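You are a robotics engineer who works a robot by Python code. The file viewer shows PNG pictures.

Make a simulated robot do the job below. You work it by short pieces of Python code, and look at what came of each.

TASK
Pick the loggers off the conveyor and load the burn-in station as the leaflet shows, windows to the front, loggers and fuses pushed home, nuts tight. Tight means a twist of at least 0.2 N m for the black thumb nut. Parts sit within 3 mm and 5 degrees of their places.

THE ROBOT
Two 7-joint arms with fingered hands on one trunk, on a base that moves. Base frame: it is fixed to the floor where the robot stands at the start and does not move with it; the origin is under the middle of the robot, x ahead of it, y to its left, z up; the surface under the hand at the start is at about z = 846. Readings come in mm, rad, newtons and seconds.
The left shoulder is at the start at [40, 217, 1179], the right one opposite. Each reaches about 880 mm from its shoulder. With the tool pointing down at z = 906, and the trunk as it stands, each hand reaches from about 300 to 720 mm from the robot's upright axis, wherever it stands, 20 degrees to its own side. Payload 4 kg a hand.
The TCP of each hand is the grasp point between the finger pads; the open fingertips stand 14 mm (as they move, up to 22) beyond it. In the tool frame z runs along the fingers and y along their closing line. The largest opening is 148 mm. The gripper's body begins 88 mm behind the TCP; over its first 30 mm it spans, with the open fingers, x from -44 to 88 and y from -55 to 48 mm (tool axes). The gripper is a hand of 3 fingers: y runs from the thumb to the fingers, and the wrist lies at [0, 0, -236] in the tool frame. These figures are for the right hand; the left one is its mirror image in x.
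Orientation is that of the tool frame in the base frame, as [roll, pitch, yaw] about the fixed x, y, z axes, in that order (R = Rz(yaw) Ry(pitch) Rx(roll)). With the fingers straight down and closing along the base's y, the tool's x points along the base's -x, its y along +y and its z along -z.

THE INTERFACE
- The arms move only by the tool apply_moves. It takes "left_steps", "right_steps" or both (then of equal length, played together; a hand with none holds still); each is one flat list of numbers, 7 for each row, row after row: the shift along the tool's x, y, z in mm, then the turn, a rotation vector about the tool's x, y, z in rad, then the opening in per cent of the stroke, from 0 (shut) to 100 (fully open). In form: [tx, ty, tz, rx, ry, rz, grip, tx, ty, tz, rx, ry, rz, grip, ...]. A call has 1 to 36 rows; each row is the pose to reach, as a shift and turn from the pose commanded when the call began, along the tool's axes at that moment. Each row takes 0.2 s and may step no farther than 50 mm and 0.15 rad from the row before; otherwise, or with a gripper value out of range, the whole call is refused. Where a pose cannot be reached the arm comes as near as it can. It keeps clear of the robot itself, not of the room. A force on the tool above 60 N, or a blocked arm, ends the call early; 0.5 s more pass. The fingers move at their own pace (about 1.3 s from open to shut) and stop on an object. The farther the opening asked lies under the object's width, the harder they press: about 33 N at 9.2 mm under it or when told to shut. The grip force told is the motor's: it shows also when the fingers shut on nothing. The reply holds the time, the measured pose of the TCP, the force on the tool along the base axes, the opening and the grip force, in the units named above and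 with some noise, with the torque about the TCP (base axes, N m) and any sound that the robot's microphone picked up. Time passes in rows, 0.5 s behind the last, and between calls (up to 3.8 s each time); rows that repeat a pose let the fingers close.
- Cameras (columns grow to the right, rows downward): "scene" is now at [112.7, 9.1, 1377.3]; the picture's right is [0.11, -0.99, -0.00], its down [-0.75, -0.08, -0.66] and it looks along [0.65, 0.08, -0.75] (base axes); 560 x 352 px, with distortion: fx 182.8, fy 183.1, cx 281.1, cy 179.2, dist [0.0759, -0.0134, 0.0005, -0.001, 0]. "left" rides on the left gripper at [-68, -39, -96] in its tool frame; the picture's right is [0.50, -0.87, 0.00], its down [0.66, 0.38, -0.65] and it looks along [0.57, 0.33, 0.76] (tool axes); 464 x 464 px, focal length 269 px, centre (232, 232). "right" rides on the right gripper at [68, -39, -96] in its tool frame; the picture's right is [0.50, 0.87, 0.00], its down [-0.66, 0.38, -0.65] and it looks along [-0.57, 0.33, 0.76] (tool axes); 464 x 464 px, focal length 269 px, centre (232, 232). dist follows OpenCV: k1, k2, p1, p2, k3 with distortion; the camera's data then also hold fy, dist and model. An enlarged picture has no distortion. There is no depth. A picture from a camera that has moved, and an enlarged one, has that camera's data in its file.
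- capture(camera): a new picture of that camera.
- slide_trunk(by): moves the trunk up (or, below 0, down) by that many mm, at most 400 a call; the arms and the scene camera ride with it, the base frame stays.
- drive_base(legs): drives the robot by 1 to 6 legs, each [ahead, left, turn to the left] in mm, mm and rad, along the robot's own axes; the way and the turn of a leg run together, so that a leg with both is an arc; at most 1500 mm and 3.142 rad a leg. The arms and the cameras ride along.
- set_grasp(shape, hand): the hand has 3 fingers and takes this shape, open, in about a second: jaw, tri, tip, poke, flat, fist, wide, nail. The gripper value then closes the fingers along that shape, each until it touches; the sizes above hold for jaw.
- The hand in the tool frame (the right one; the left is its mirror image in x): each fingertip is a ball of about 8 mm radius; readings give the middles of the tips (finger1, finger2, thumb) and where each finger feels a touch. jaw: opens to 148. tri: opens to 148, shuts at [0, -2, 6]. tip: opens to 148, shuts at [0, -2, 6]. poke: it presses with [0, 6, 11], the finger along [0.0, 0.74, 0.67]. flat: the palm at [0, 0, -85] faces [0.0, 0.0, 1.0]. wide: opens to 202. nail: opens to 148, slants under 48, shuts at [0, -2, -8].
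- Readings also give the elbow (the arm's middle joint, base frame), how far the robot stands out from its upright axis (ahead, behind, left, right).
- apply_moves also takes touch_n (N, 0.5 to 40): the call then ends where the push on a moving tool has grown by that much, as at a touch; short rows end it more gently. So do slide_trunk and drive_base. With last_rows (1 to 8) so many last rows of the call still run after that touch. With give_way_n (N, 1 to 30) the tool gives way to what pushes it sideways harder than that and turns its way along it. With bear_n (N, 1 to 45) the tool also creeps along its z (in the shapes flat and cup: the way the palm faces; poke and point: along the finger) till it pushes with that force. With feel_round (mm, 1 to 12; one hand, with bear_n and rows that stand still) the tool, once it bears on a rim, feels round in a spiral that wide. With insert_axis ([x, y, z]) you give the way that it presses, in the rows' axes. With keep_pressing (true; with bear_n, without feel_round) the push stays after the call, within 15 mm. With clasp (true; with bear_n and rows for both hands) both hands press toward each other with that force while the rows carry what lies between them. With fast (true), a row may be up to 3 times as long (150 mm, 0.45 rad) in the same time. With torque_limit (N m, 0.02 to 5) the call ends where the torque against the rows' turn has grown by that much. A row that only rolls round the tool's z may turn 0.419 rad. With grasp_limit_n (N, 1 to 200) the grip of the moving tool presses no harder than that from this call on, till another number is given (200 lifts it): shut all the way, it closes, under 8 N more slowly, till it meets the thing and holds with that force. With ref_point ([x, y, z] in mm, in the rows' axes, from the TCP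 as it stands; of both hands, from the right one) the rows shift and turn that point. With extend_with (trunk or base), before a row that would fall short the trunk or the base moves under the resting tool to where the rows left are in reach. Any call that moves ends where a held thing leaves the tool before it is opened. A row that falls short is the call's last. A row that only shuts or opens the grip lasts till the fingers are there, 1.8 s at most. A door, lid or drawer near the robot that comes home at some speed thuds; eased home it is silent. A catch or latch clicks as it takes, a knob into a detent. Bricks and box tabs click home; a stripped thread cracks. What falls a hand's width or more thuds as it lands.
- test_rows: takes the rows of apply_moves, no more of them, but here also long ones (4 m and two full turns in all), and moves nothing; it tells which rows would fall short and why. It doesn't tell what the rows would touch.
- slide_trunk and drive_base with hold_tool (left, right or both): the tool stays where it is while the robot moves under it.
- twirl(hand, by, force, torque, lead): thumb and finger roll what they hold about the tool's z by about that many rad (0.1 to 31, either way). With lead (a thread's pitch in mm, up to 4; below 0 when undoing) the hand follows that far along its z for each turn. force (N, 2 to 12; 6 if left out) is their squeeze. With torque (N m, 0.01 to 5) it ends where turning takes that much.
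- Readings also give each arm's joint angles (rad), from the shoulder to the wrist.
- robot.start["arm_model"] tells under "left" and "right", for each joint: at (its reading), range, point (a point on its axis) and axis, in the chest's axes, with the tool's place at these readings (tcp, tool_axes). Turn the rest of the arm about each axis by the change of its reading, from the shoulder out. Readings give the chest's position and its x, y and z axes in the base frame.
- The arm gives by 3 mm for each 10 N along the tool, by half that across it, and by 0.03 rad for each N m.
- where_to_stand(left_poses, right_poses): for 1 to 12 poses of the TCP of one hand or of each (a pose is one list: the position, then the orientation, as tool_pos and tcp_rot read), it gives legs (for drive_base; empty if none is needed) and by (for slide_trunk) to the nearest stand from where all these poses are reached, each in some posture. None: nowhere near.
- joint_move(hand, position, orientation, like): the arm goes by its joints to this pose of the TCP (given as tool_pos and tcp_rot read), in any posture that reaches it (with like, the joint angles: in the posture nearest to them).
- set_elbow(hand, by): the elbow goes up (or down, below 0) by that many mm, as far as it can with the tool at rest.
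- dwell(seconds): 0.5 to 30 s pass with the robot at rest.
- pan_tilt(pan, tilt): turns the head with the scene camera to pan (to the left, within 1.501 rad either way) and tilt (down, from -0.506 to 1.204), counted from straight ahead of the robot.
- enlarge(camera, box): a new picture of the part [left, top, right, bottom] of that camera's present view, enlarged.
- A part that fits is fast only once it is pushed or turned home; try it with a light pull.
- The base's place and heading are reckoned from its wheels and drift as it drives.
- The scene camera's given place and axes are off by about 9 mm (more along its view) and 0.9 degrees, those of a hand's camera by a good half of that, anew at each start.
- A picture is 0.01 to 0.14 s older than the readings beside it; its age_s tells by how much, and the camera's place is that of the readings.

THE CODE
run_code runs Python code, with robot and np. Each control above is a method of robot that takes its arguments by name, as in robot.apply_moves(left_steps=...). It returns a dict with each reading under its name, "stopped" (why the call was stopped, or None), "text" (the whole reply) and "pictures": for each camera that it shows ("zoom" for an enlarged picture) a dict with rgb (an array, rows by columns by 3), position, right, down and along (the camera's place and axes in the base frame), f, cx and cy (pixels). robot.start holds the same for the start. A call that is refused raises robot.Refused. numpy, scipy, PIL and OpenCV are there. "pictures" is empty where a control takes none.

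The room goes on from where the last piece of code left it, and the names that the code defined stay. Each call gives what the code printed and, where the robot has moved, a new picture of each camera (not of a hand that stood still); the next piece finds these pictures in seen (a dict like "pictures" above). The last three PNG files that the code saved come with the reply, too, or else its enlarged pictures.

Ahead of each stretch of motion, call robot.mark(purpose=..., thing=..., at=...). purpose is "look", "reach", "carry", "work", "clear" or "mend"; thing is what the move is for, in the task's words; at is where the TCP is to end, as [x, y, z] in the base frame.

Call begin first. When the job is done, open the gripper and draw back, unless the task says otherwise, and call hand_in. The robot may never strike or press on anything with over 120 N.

Request:
begin()

```text
The code runs in /workdir/runs/start0.
time_s: 0.0
left_tool_pos: [566.3, 164.8, 1123.5]
left_tcp_rot: [-3.142, 0.0, -3.141]
left_ft_force: [-0.4, -0.1, 0.7]
left_ft_torque: [0.03, 0.04, 0.01]
left_opening: 147.9
left_gripper_force: 0.0
left_shape: jaw
left_fingertips: [[-71.1, 41.0, 6.1], [70.9, 41.0, 6.0], [-0.2, -81.9, 5.4]]
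left_joint angles: [1.998, 0.45, -1.745, 1.285, -1.922, 2.089, -1.457]
left_elbow: [350.9, 347.3, 1315.4]
right_tool_pos: [431.9, -260.9, 1133.9]
right_tcp_rot: [-3.141, 0.0, 3.14]
right_ft_force: [-0.9, -1.0, 0.1]
right_ft_torque: [-0.03, 0.01, 0.0]
right_opening: 147.9
right_gripper_force: 0.0
right_shape: jaw
right_fingertips: [[70.6, 41.3, 6.1], [-71.9, 40.6, 5.7], [-0.3, -82.2, 5.6]]
right_joint angles: [1.96, 0.876, -1.47, 1.883, -2.091, 2.372, 1.756]
right_elbow: [279.4, -478.0, 1282.2]
trunk travel left (down, up): [-350.0, 156.0]
robot x, y, heading: [-0.7, 1.0, 0.001]
stands out: [661.0, 276.0, 422.0, 548.0]
chest position: [4.9, -0.5, 1178.9]
chest axes: [[1.0, 0.0, -0.0047], [0.0, 1.0, 0.0006], [0.0047, -0.0006, 1.0]]
head pan, tilt: [0.113, 0.846]
at 0 s; pictures: scene, right, left
```

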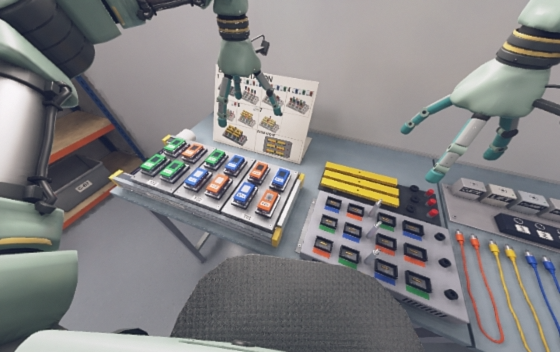

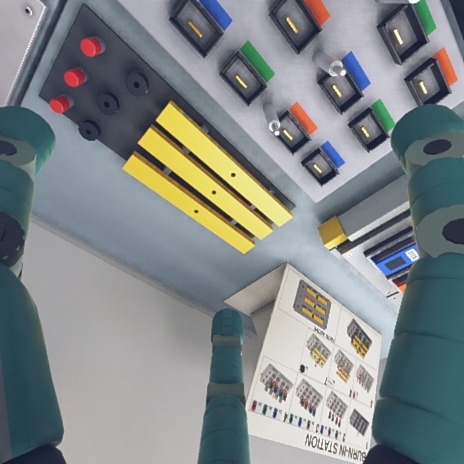

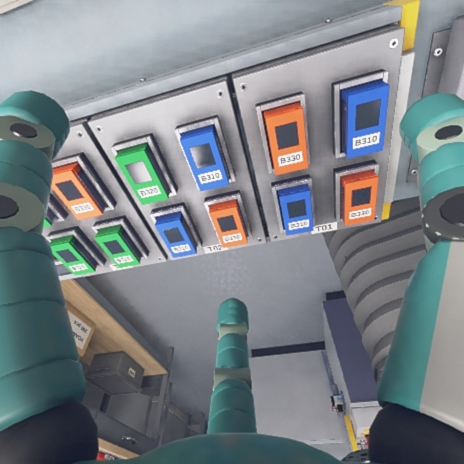

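```python
from PIL import Image
import cv2, os
def save(p,name,scale=1):
    im=Image.fromarray(p['rgb'])
    if scale!=1: im=im.resize((int(im.width*scale),int(im.height*scale)),Image.LANCZOS)
    im.save(name)
print(robot.start.keys())
r=robot.enlarge(camera='scene',box=[205,55,325,170]); z=r['pictures']['zoom']; print({k:v for k,v in z.items() if k!='rgb'}, z['rgb'].shape); save(z,'a.png')
r=robot.enlarge(camera='right',box=[240,260,400,460]); z=r['pictures']['zoom']; 
Image.fromarray(z['rgb']).rotate(180).save('b.png')
r=robot.enlarge(camera='scene',box=[290,150,470,330]); z=r['pictures']['zoom']; save(z,'c.png')
print(robot.start['arm_model'])
```

```text
dict_keys(['stopped', 'text', 'time_s', 'left_tool_pos', 'left_tcp_rot', 'left_ft_force', 'left_ft_torque', 'left_opening', 'left_gripper_force', 'left_shape', 'left_fingertips', 'left_joint angles', 'left_elbow', 'right_tool_pos', 'right_tcp_rot', 'right_ft_force', 'right_ft_torque', 'right_opening', 'right_gripper_force', 'right_shape', 'right_fingertips', 'right_joint angles', 'right_elbow', 'trunk travel left (down, up)', 'robot x, y, heading', 'stands out', 'chest position', 'chest axes', 'head pan, tilt', 'pictures', 'arm_model'])
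{'position': array([ 112.7,    9.1, 1377.3]), 'right': array([ 0.1138, -0.9935, -0.0011]), 'down': array([-0.7474, -0.0849, -0.6589]), 'along': array([ 0.6545,  0.0758, -0.7522]), 'f': 574.6, 'cx': 329.1, 'cy': 378.3, 'age_s': 0.054} (350, 560, 3)
{'left': {'at': [1.9984, 0.44977, -1.74533, 1.28421, -1.92126, 2.08951, -1.45805], 'range': [[-1.15192, 2.96706], [-0.40143, 2.56563], [-2.56563, 2.56563], [0.03491, 2.51327], [-2.86234, 2.86234], [-2.86234, 2.86234], [-3.00197, 3.00197]], 'point': [[34.5, 147.1, 0.9], [34.5, 217.3, 0.9], [124.1, 264.9, 42.2], [347.0, 349.5, 139.2], [426.6, 304.9, 161.3], [553.8, 167.4, 185.5], [554.3, 167.3, 130.5]], 'axis': [[0.0, -1.0, 0.0006], [-0.419, 0.0006, 0.908], [-0.8177, -0.4349, -0.3771], [0.3441, 0.1558, -0.9259], [-0.6738, 0.7278, -0.1279], [0.0925, 0.8609, 0.5003], [-0.0086, 0.0007, 1.0]], 'slides': [False, False, False, False, False, False, False], 'tcp': [555.9, 167.2, -50.2], 'tool_axes': [[-1.0, -0.0007, -0.0086], [-0.0007, 1.0, -0.0008], [0.0086, -0.0007, -1.0]]}, 'right': {'at': [1.96053, 0.87616, -1.47044, 1.88391, -2.09073, 2.37138, 1.75598], 'range': [[-1.15192, 2.96706], [-0.40143, 2.56563], [-2.56563, 2.56563], [0.03491, 2.51327], [-2.86234, 2.86234], [-2.86234, 2.86234], [-3.00197, 3.00197]], 'point': [[34.5, -145.7, 1.1], [34.5, -215.8, 1.1], [99.2, -300.0, 28.1], [270.4, -477.2, 102.7], [333.7, -418.4, 139.2], [419.2, -259.2, 194.2], [419.7, -259.3, 139.2]], 'axis': [[0.0, -1.0, 0.0006], [0.3843, -0.0006, -0.9232], [0.5909, -0.7682, 0.2464], [-0.4534, -0.0636, 0.889], [0.4528, 0.8427, 0.2912], [-0.1554, 0.8506, -0.5023], [0.0087, -0.0009, -1.0]], 'slides': [False, False, False, False, False, False, False], 'tcp': [421.3, -259.4, -41.4], 'tool_axes': [[-1.0, -0.0004, -0.0087], [-0.0004, 1.0, -0.001], [0.0087, -0.0009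, -1.0]]}}
at 0 s; pictures: a.png, b.png, c.png
```

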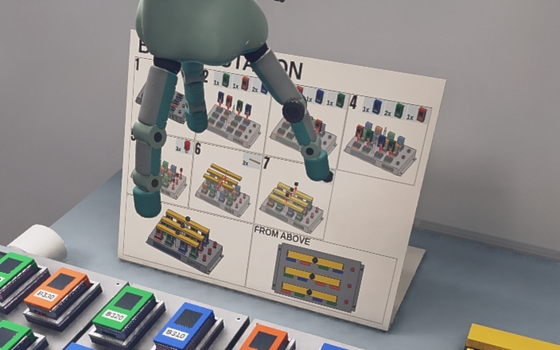

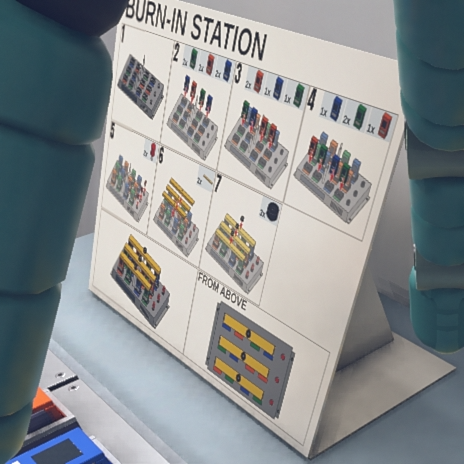

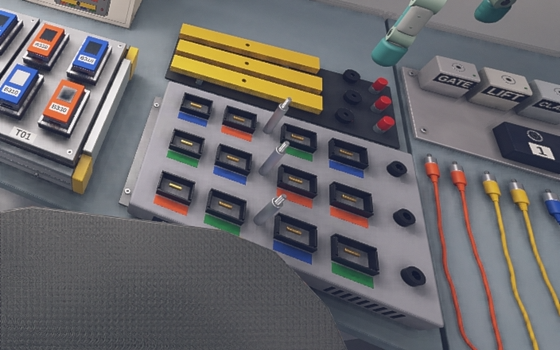

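```python
def zoom(cam,box,name=None,rot=0,scale=1):
    r=robot.enlarge(camera=cam,box=[int(b) for b in box]); z=r['pictures']['zoom']
    if name:
        im=Image.fromarray(z['rgb'])
        if scale!=1: im=im.resize((int(im.width*scale),int(im.height*scale)),Image.LANCZOS)
        if rot: im=im.rotate(rot,expand=True)
        im.save(name)
    return z
z=zoom('right',[300,365,380,445],'a.png',180,2)
z=zoom('right',[250,360,330,440],'b.png',180,2)
z=zoom('right',[295,305,380,390],'c.png',180,2)
```

```text
at 0 s; pictures: a.png, b.png, c.png
```

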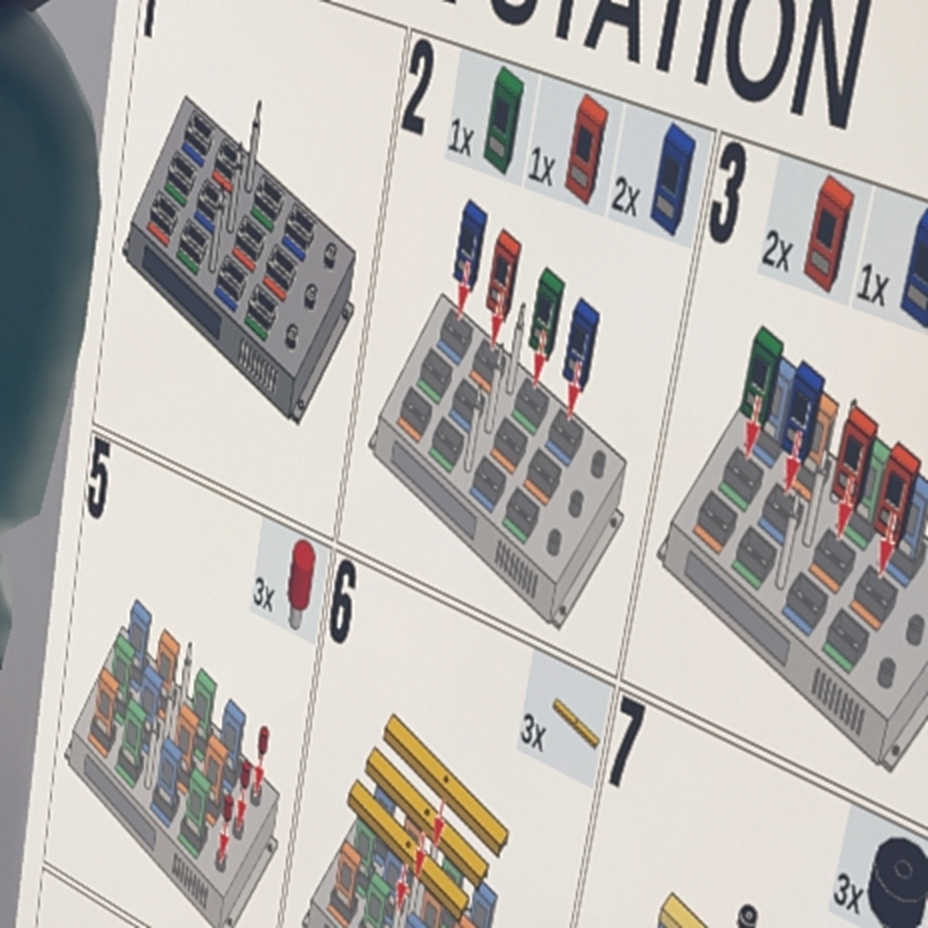

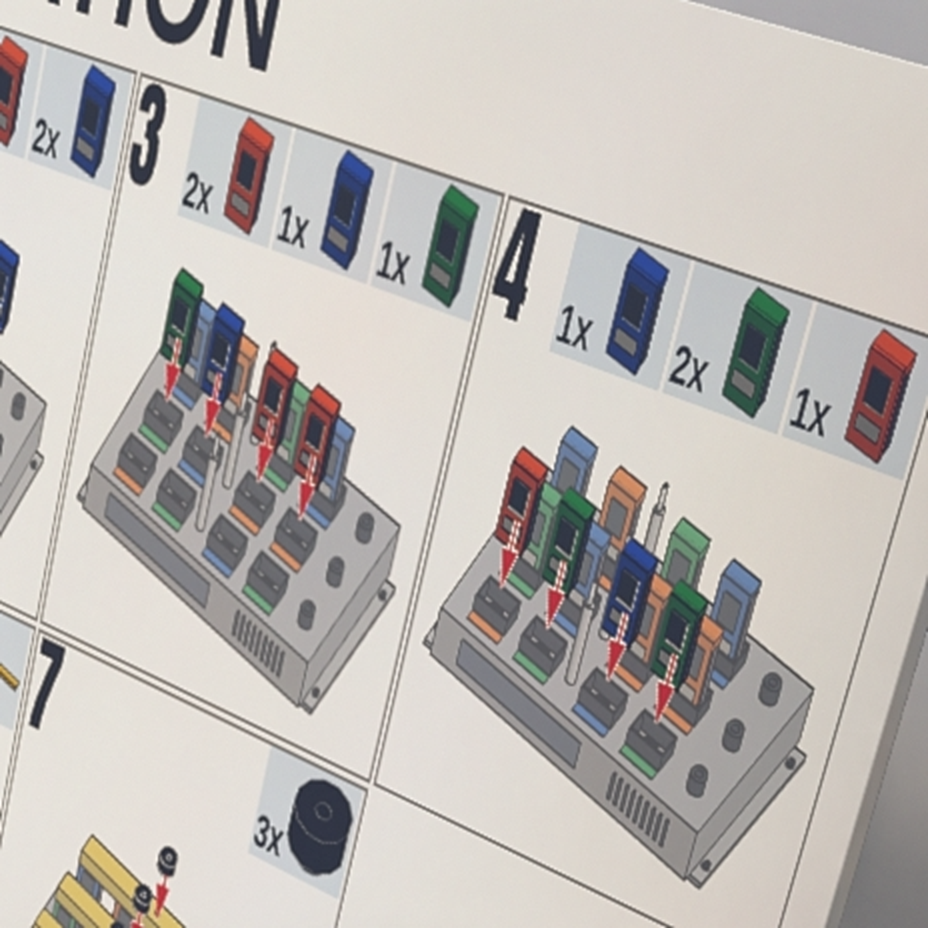

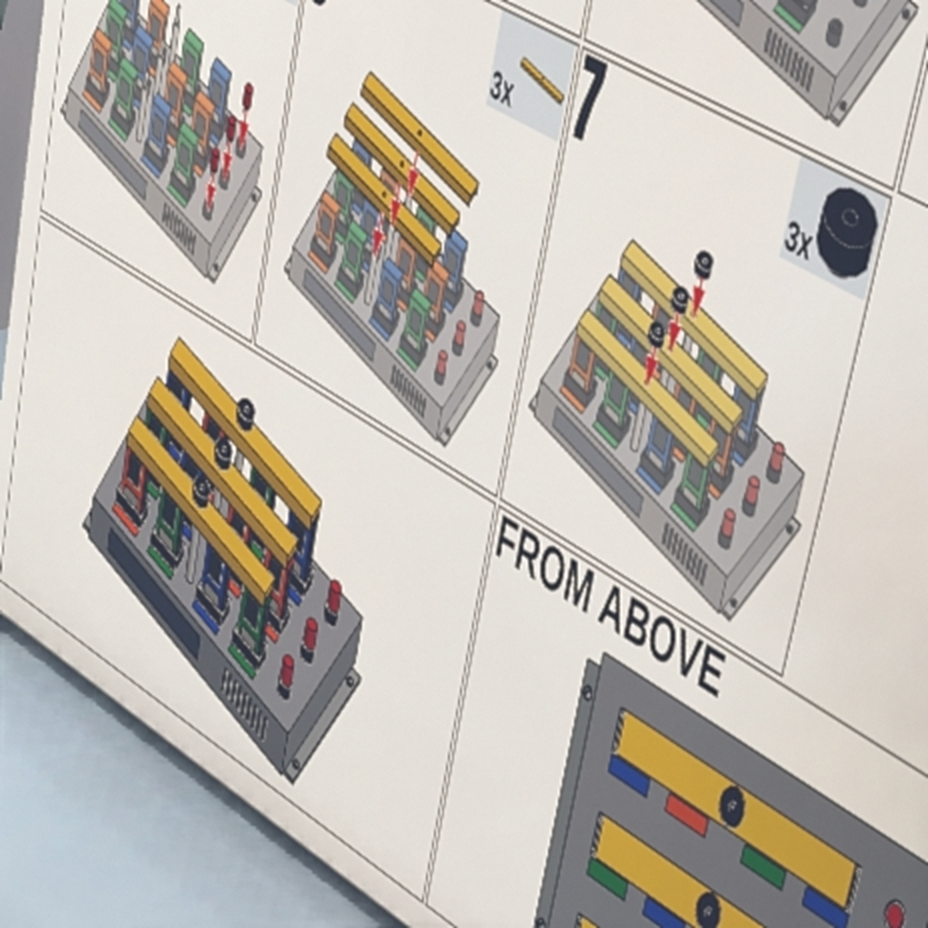

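```python
z=zoom('scene',[235,75,315,125],'a.png',0,2)
z=zoom('scene',[215,100,295,150],'b.png',0,2)
z=zoom('scene',[235,120,315,170],'c.png',0,2)
```

```text
at 0 s; pictures: a.png, b.png, c.png
```

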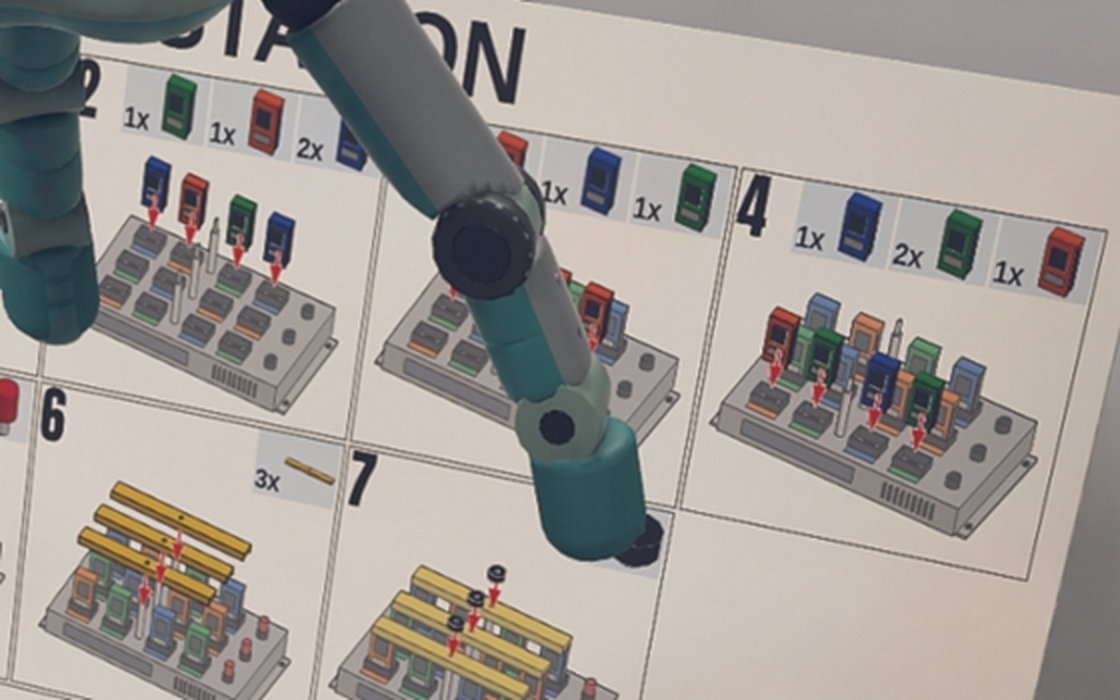

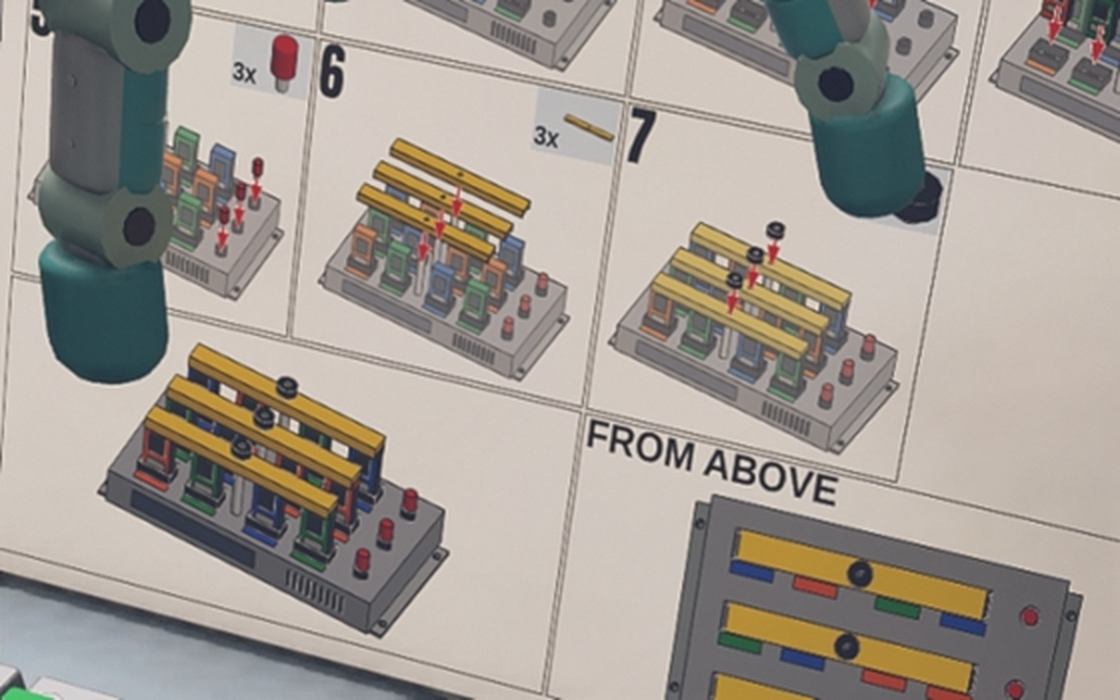

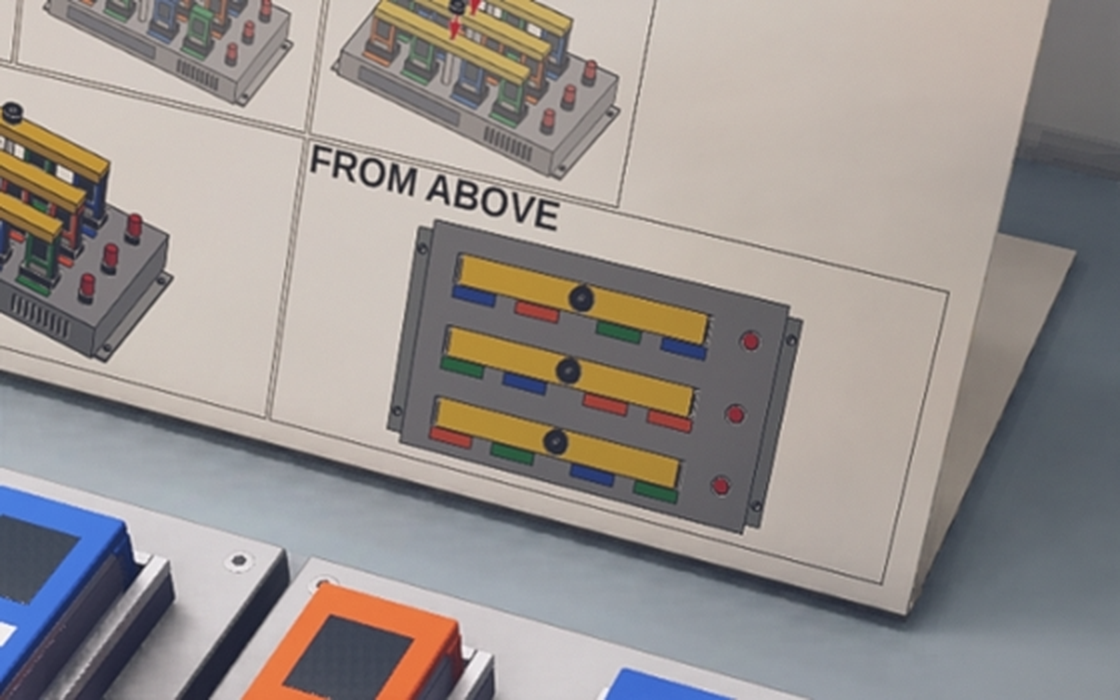

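```python
z=zoom('scene',[100,120,220,220],'a.png',0,2)
z=zoom('scene',[190,140,320,250],'b.png',0,2)
z=zoom('left',[230,20,430,260],'c.png',0,2)
```

```text
at 0 s; pictures: a.png, b.png, c.png
```

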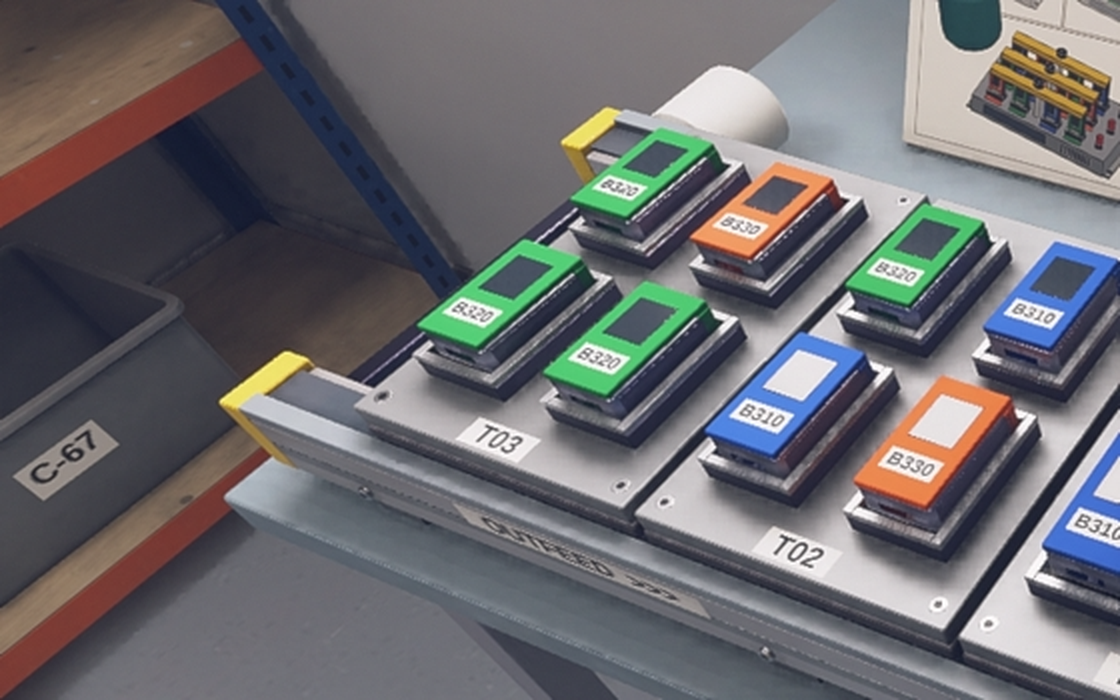

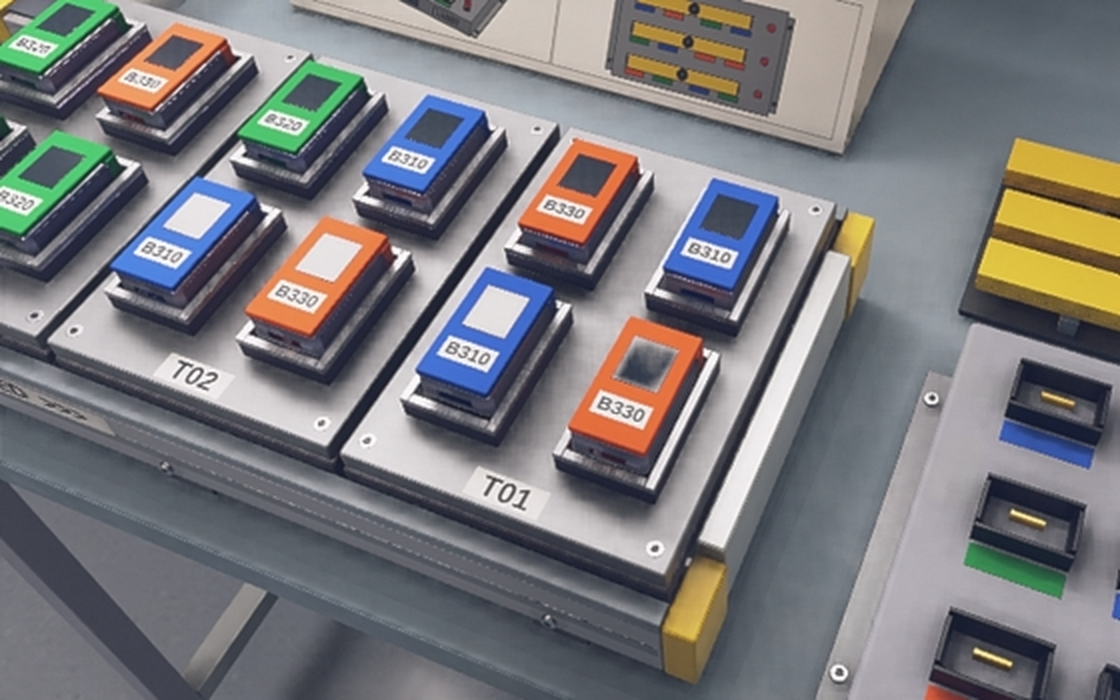

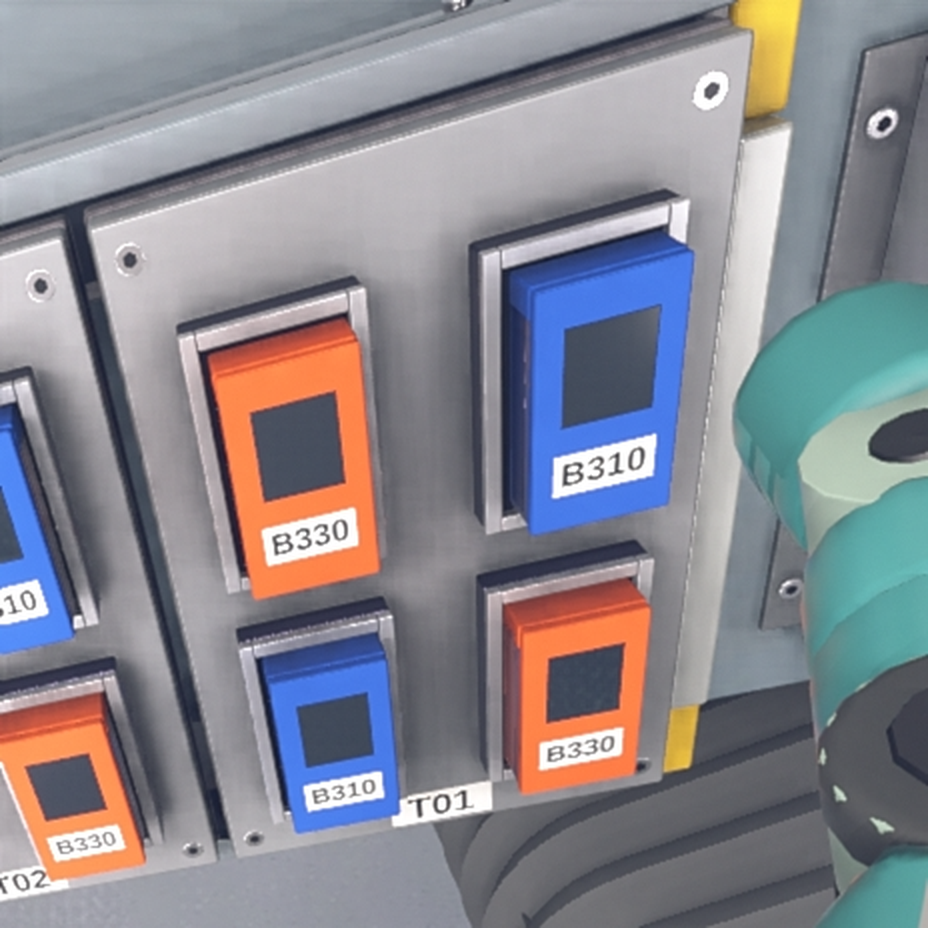

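```python
from scipy.spatial.transform import Rotation as Rot
np.set_printoptions(precision=2,suppress=True,linewidth=160)
def ray(p,u,v):
    if 'dist' in p and p.get('dist') is not None:
        K=np.array([[p['f'],0,p['cx']],[0,p.get('fy',p['f']),p['cy']],[0,0,1]])
        x,y=cv2.undistortPoints(np.array([[[u,v]]],float),K,np.array(p['dist'],float))[0,0]
    else:
        x=(u-p['cx'])/p['f']; y=(v-p['cy'])/p['f']
    d=np.array(p['right'])*x+np.array(p['down'])*y+np.array(p['along'])
    return np.array(p['position'],float), d/np.linalg.norm(d)
def onz(p,u,v,z):
    o,d=ray(p,u,v); return o+d*(z-o[2])/d[2]
def tri(*rays):
    A=np.zeros((3,3));b=np.zeros(3)
    for o,d in rays:
        M=np.eye(3)-np.outer(d,d);A+=M;b+=M@o
    X=np.linalg.solve(A,b)
    return X,[float(np.linalg.norm(np.cross(X-o,d))) for o,d in rays]
Z={}
Z['s_st']=zoom('scene',[290,170,470,330],'a.png',0,2)
Z['r_st']=zoom('right',[240,0,464,224],'b.png',0,2)
Z['r_tr']=zoom('right',[30,10,290,270],'c.png',0,2)
print({k:v for k,v in robot.start['pictures']['scene'].items() if k!='rgb'})
print({k:v for k,v in robot.start['pictures']['right'].items() if k!='rgb'})
for k in Z: print(k,{a:v for a,v in Z[k].items() if a in('f','cx','cy')},Z[k]['rgb'].shape)
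```

```text
{'position': array([ 112.7,    9.1, 1377.3]), 'right': array([ 0.11, -0.99, -0.  ]), 'down': array([-0.75, -0.08, -0.66]), 'along': array([ 0.65,  0.08, -0.75]), 'f': 182.8, 'cx': 281.1, 'cy': 179.2, 'fy': 183.1, 'dist': array([ 0.08, -0.01,  0.  , -0.  ,  0.  ]), 'model': 'radial', 'age_s': 0.054}
{'position': array([ 363.5, -298.9, 1228.2]), 'right': array([-0.5 ,  0.87,  0.  ]), 'down': array([0.66, 0.38, 0.65]), 'along': array([ 0.57,  0.33, -0.76]), 'f': 268.8, 'cx': 232.0, 'cy': 232.0, 'age_s': 0.041}
s_st {'f': 416.8, 'cx': 66.4, 'cy': 20.9} (350, 560, 3)
r_st {'f': 556.8, 'cx': -16.6, 'cy': 480.6} (464, 464, 3)
r_tr {'f': 479.7, 'cx': 360.5, 'cy': 396.2} (464, 464, 3)
at 0 s; pictures: a.png, b.png, c.png
```

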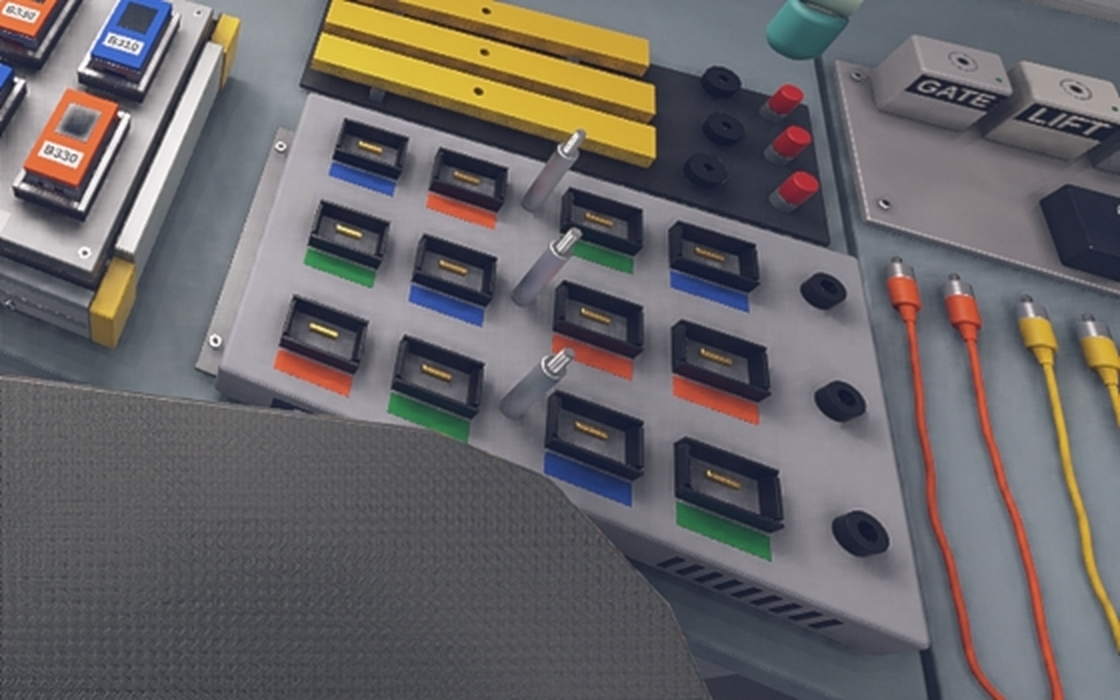

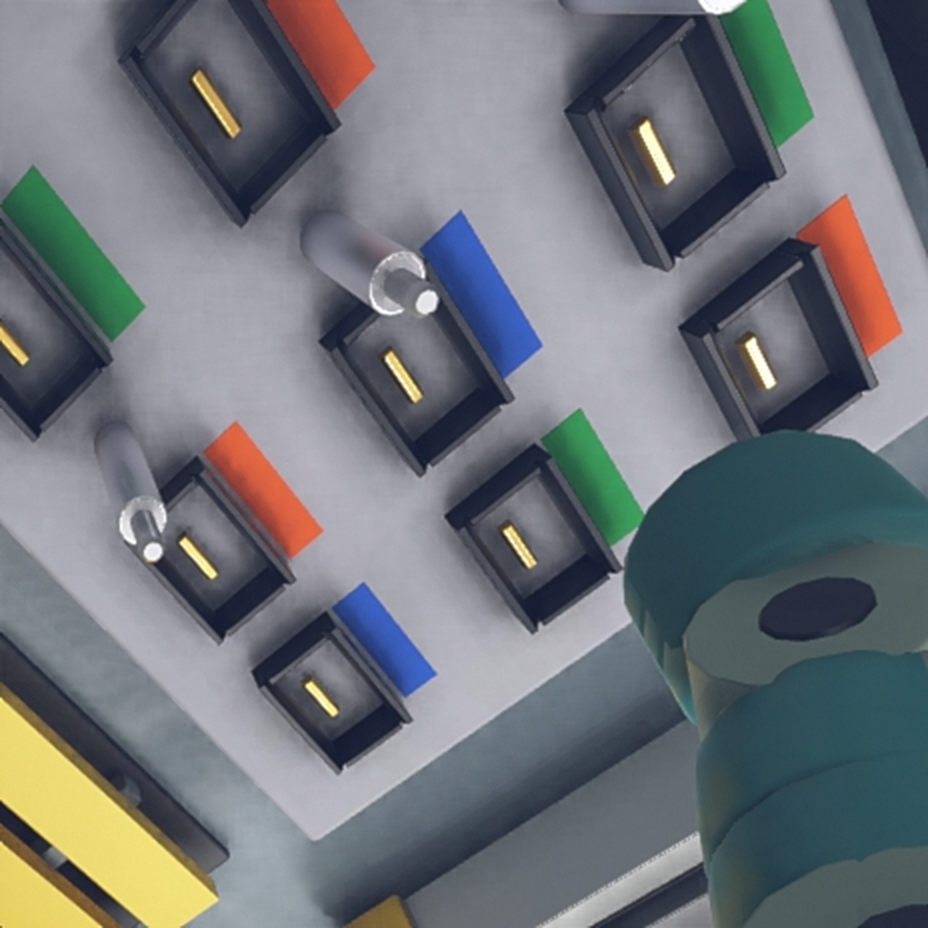

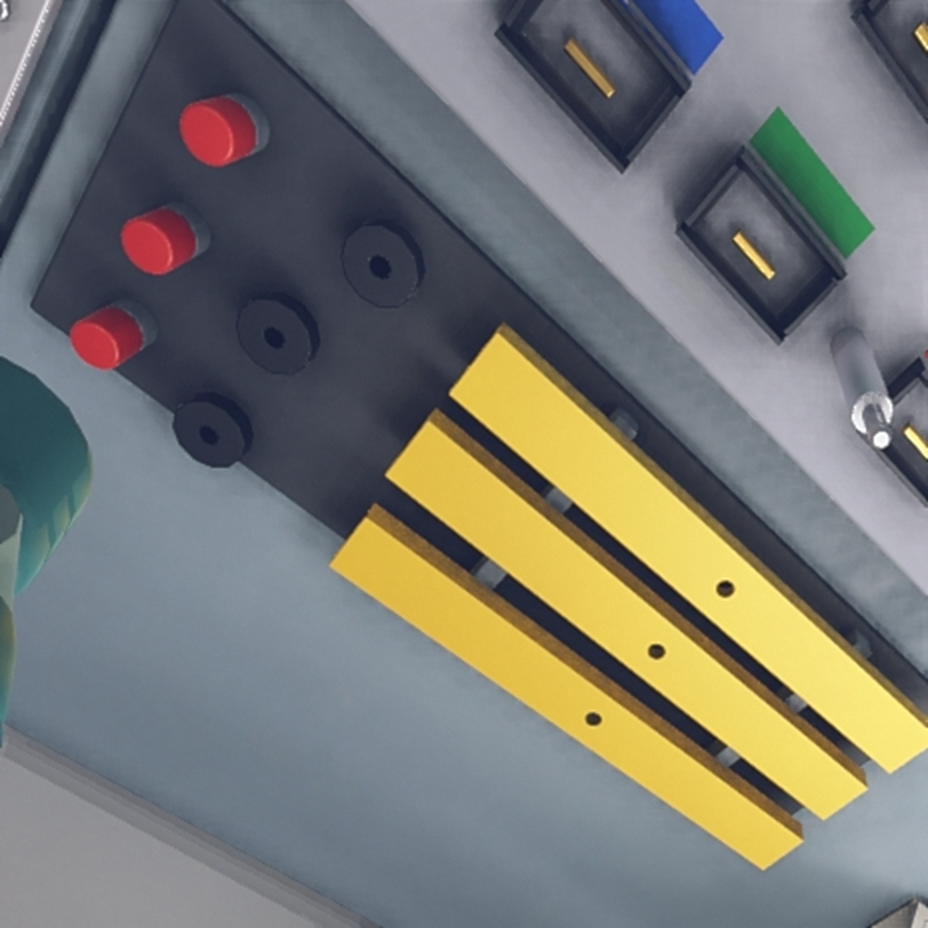

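```python
def T(a,pa,b,pb,s=2):
    return tri(ray(Z[a],pa[0]/s,pa[1]/s),ray(Z[b],pb[0]/s,pb[1]/s))
pts={
'gold b0':('s_st',(371,147),'r_st',(322,698)),
'gold b1':('s_st',(467,180),'r_st',(198,557)),
'gold m0':('s_st',(349,232),'r_st',(518,546)),
'gold m1':('s_st',(453,268),'r_st',(404,376)),
'gold m2':('s_st',(596,317),'r_st',(216,104)),
'gold f0':('s_st',(323,330),'r_st',(759,361)),
'gold f1':('s_st',(436,374),'r_st',(656,152)),
'gold b2':('s_st',(599,222),'r_tr',(754,256)),
'gold b3':('s_st',(709,256),'r_tr',(590,69)),
'stud b':('s_st',(580,133),'r_st',(153,550)),
'stud m':('s_st',(576,232),'r_st',(426,301)),
'deck corner':('s_st',(309,94),'r_st',(316,840)),
'hole1':('s_st',(478,91),'r_tr',(725,588)),
'hole2':('s_st',(484,52),'r_tr',(657,651)),
'hole3':('s_st',(486,11),'r_tr',(594,718)),
'bar1 end near':('s_st',(656,158),'r_tr',(503,325)),
'bar1 end far':('s_st',(656,130),'r_tr',(449,394)),
'nut1':('s_st',(708,168),'r_tr',(380,266)),
'nut2':('s_st',(726,126),'r_tr',(274,336)),
'nut3':('s_st',(724,78),'r_tr',(209,435)),
'fuse1':('s_st',(803,184),'r_tr',(211,133)),
'fuse2':('s_st',(796,137),'r_tr',(151,243)),
'fuse3':('s_st',(790,96),'r_tr',(98,339)),
'tray corner':('s_st',(806,104),'r_tr',(32,303)),
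}
for k,v in pts.items():
    X,e=T(*v); print(k,X,np.round(e,1))
Z['s_cv']=zoom('scene',[190,140,320,250]);Z['l_cv']=zoom('left',[230,20,430,260])
pts2={
'screwBR':('s_cv',(815,210),'l_cv',(711,91)),
'screwBL':('s_cv',(537,129),'l_cv',(40,286)),
'screwFR':('s_cv',(655,548),'l_cv',(643,766)),
'screwFL':('s_cv',(367,441),'l_cv',(254,838)),
'T2screwFR':('s_cv',(322,423),'l_cv',(193,849)),
'blue TL':('s_cv',(716,180),'l_cv',(531,284)),
'blue TR':('s_cv',(778,197),'l_cv',(693,251)),
'blue BL':('s_cv',(663,268),'l_cv',(533,533)),
'blue BR':('s_cv',(731,290),'l_cv',(668,505)),
'or BL':('s_cv',(568,422),'l_cv',(523,793)),
'or BR':('s_cv',(646,451),'l_cv',(636,776)),
'or TR':('s_cv',(702,337),'l_cv',(650,597)),
'or TL':('s_cv',(632,317),'l_cv',(521,621)),
}
for k,v in pts2.items():
    X,e=T(*v); print(k,X,np.round(e,1))
```

```text
gold b0 [ 451.99 -114.97  901.56] [1.7 1.7]
gold b1 [ 435.51 -177.08  898.42] [2.5 2.5]
gold m0 [386.33 -96.88 899.01] [1.6 1.6]
gold m1 [ 369.24 -159.09  898.46] [2. 2.]
gold m2 [ 348.1  -239.35  896.59] [2.5 2.5]
gold f0 [319.88 -78.58 898.04] [0.9 0.9]
gold f1 [ 302.66 -141.1   896.79] [1.8 1.8]
gold b2 [ 414.59 -257.09  896.5 ] [3.2 3.2]
gold b3 [ 398.43 -320.44  894.51] [3. 3.]
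stud b [ 421.85 -216.24  977.83] [2.1 2.1]
stud m [ 355.48 -198.85  977.58] [1.9 1.9]
deck corner [497.6  -75.17 895.88] [1.4 1.4]
hole1 [ 524.66 -202.92  883.85] [1.8 1.8]
hole2 [ 563.54 -213.12  885.17] [1.9 1.9]
hole3 [ 607.31 -221.36  886.47] [1.8 1.8]
bar1 end near [ 476.78 -316.33  885.06] [1.8 1.8]
bar1 end far [ 506.62 -325.39  881.5 ] [3.8 3.8]
nut1 [ 484.19 -360.07  870.04] [2.9 2.9]
nut2 [ 523.6  -385.24  870.86] [3. 3.]
nut3 [ 567.78 -396.6   875.2 ] [3.2 3.2]
fuse1 [ 471.28 -413.68  879.12] [3.1 3.1]
fuse2 [ 510.51 -423.48  881.15] [2.9 2.9]
fuse3 [ 549.28 -434.03  881.52] [3.2 3.2]
tray corner [ 561.95 -464.54  857.92] [2.2 2.2]
screwBR [536.82  12.63 926.58] [3.2 3.2]
screwBL [579.44 169.22 930.11] [2.2 2.2]
screwFR [337.96  65.83 925.79] [1.9 1.9]
screwFL [375.36 200.82 925.76] [1. 1.]
T2screwFR [382.02 223.47 926.18] [0.7 0.7]
blue TL [527.32  64.37 952.99] [3.9 3.9]
blue TR [516.61  31.59 955.24] [3.4 3.4]
blue BL [465.59  81.14 954.89] [2.8 2.8]
blue BR [455.6   47.89 954.88] [2.9 2.9]
or BL [376.34 107.79 955.65] [2.2 2.2]
or BR [365.57  73.57 955.89] [3. 3.]
or TR [428.41  57.46 953.53] [2.3 2.3]
or TL [437.71  91.04 951.72] [2.4 2.4]
at 0 s; pictures: 017_zoom.png, 018_zoom.png
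```

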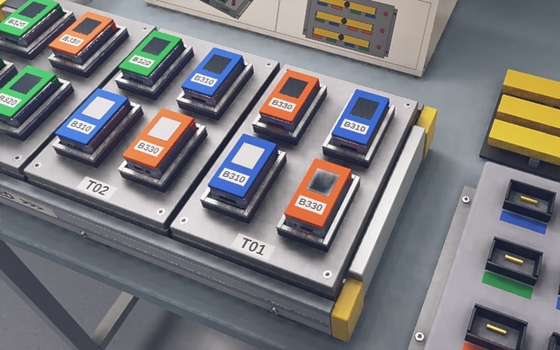

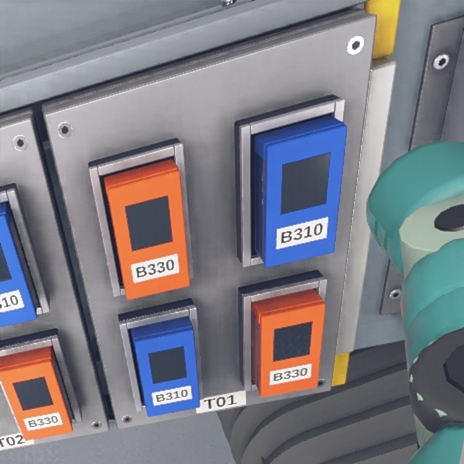

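```python
z=zoom('scene',[390,20,560,200],'a.png',0,2)
z=zoom('scene',[190,10,310,130],'b.png',0,2)
z=zoom('scene',[225,175,295,225],'c.png',0,2)
```

```text
at 0 s; pictures: a.png, b.png, c.png
```

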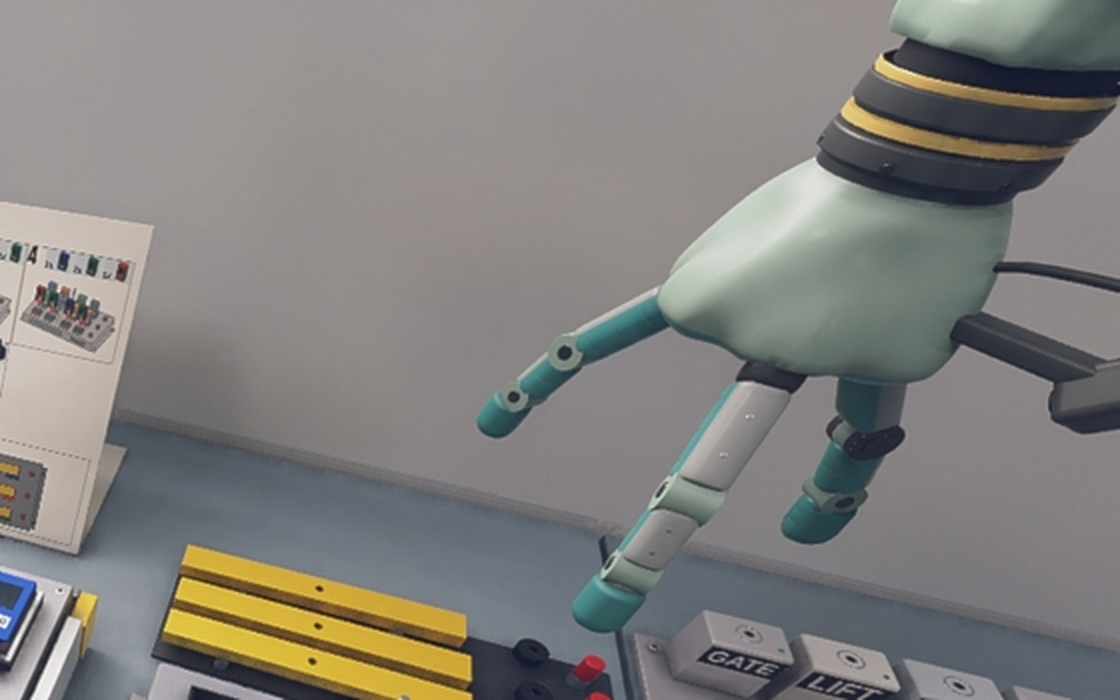

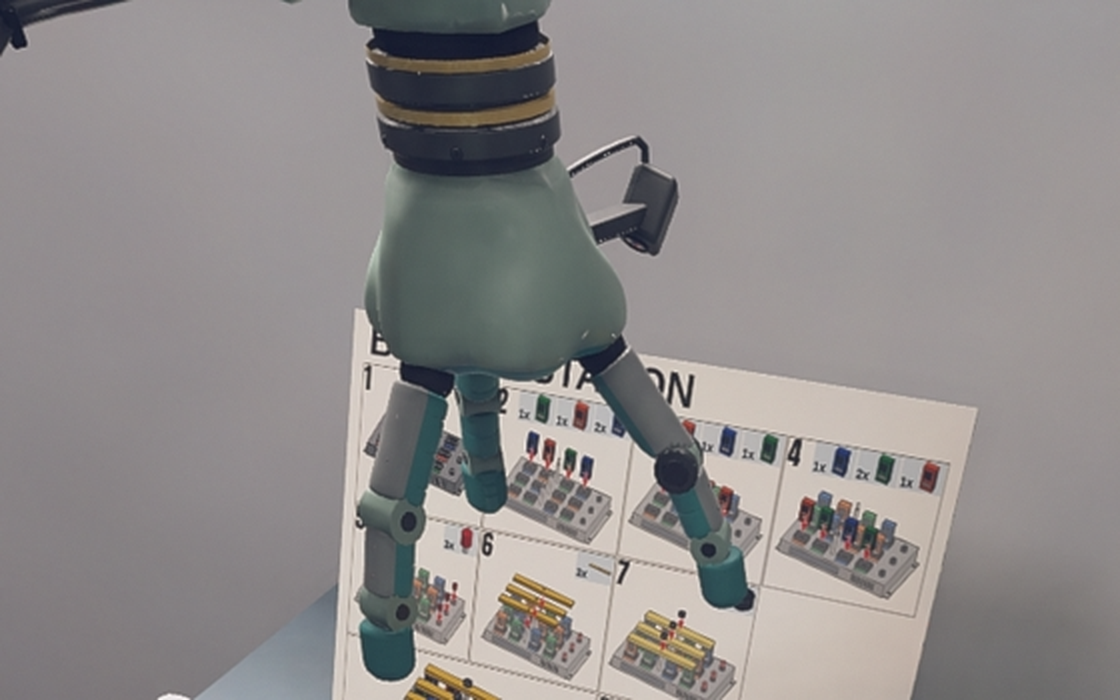

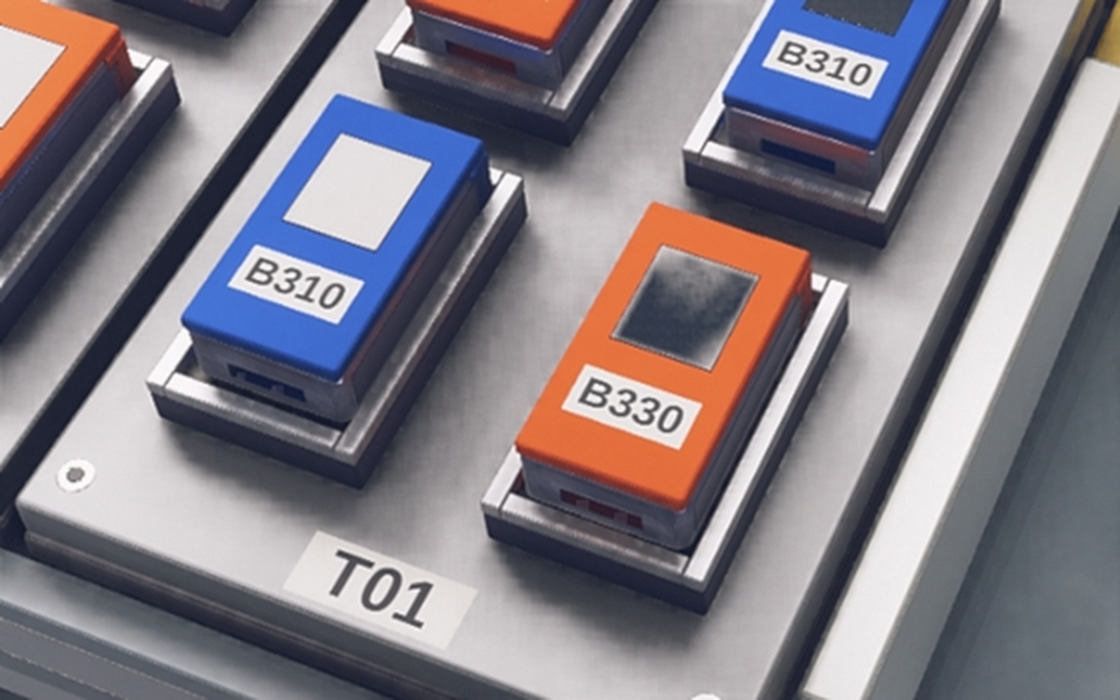

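```python
AM=robot.start['arm_model']
S=dict(robot.start)   # latest readings
def chest(S): return np.array(S['chest position'],float), np.array(S['chest axes'],float).T
def fk(side,q,full=False,ch=None):
    m=AM[side]; R=np.eye(3); t=np.zeros(3); P=[];A=[]
    for i in range(7):
        p=np.array(m['point'][i],float); a=np.array(m['axis'][i],float); a=a/np.linalg.norm(a)
        P.append(R@p+t); A.append(R@a)
        Ri=Rot.from_rotvec(a*(q[i]-m['at'][i])).as_matrix()
        t=R@(p-Ri@p)+t; R=R@Ri
    cp,cR=ch if ch is not None else chest(S)
    pos=cR@(R@np.array(m['tcp'])+t)+cp; Rt=cR@R@np.array(m['tool_axes']).T
    if full: return pos,Rt,[cR@p+cp for p in P],[cR@a for a in A]
    return pos,Rt
for s in('left','right'):
    pos,Rt,P,A=fk(s,S[s+'_joint angles'],True); print(s,pos,Rt,np.array(P))
    print([np.linalg.norm(P[i+1]-P[i]).round(0) for i in range(6)])
Z['s_lf']=zoom('scene',[205,55,325,170]);Z['r_lf']=zoom('right',[240,260,400,460])
def Tl(pa,pb): return tri(ray(Z['s_lf'],*pa),ray(Z['r_lf'],464-pb[0],464-pb[1]))
print('leaflet TR',Tl((446,79),(406,62)) ,'BR',Tl((388,331),(310,457)),'BL',Tl((118,257),(89,289)))
Z['s_c2']=zoom('scene',[100,120,220,220])
for n,p in dict(c5f=(505,305),c5b=(642,174),c4f=(627,340),c4b=(763,212),c3f=(785,395),c3b=(916,254),c2f=(935,443)).items():
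    print(n,onz(Z['s_c2'],p[0]/2,p[1]/2,954))
```

```text
left [ 560.63  166.76 1126.  ] [[-1. -0.  0.]
 [-0.  1.  0.]
 [-0.  0. -1.]] [[  39.4   146.6  1179.73]
 [  39.4   216.8  1179.77]
 [ 129.2   264.4  1220.64]
 [ 352.58  348.99 1316.55]
 [ 432.26  304.33 1338.22]
 [ 559.49  166.74 1361.71]
 [ 559.77  166.69 1306.71]]
[np.float64(70.0), np.float64(110.0), np.float64(257.0), np.float64(94.0), np.float64(189.0), np.float64(55.0)]
right [ 426.11 -259.88 1135.36] [[-1.  0.  0.]
 [ 0.  1.  0.]
 [-0. -0. -1.]] [[  39.41 -146.2  1179.75]
 [  39.41 -216.3  1179.71]
 [ 104.26 -300.51 1206.32]
 [ 275.87 -477.72 1279.95]
 [ 339.38 -419.   1316.2 ]
 [ 425.24 -259.91 1370.97]
 [ 425.45 -259.96 1315.97]]
[np.float64(70.0), np.float64(110.0), np.float64(257.0), np.float64(94.0), np.float64(189.0), np.float64(55.0)]
leaflet TR (array([ 770.6 ,  -41.4 , 1124.05]), [0.8782719390268453, 0.8782719390267537]) BR (array([652.76,  -4.7 , 861.27]), [1.5134358105467993, 1.5134358105468428]) BL (array([752.86, 390.6 , 866.42]), [1.420031188086076, 1.4200311880859193])
c5f [502.1  466.74 954.  ]
c5b [601.74 450.28 954.  ]
c4f [486.77 398.68 954.  ]
c4b [579.81 375.22 954.  ]
c3f [462.5  313.04 954.  ]
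c3b [558.11 288.01 954.  ]
c2f [443.35 238.31 954.  ]
at 0 s; pictures: 022_zoom.png, 023_zoom.png, 024_zoom.png
```

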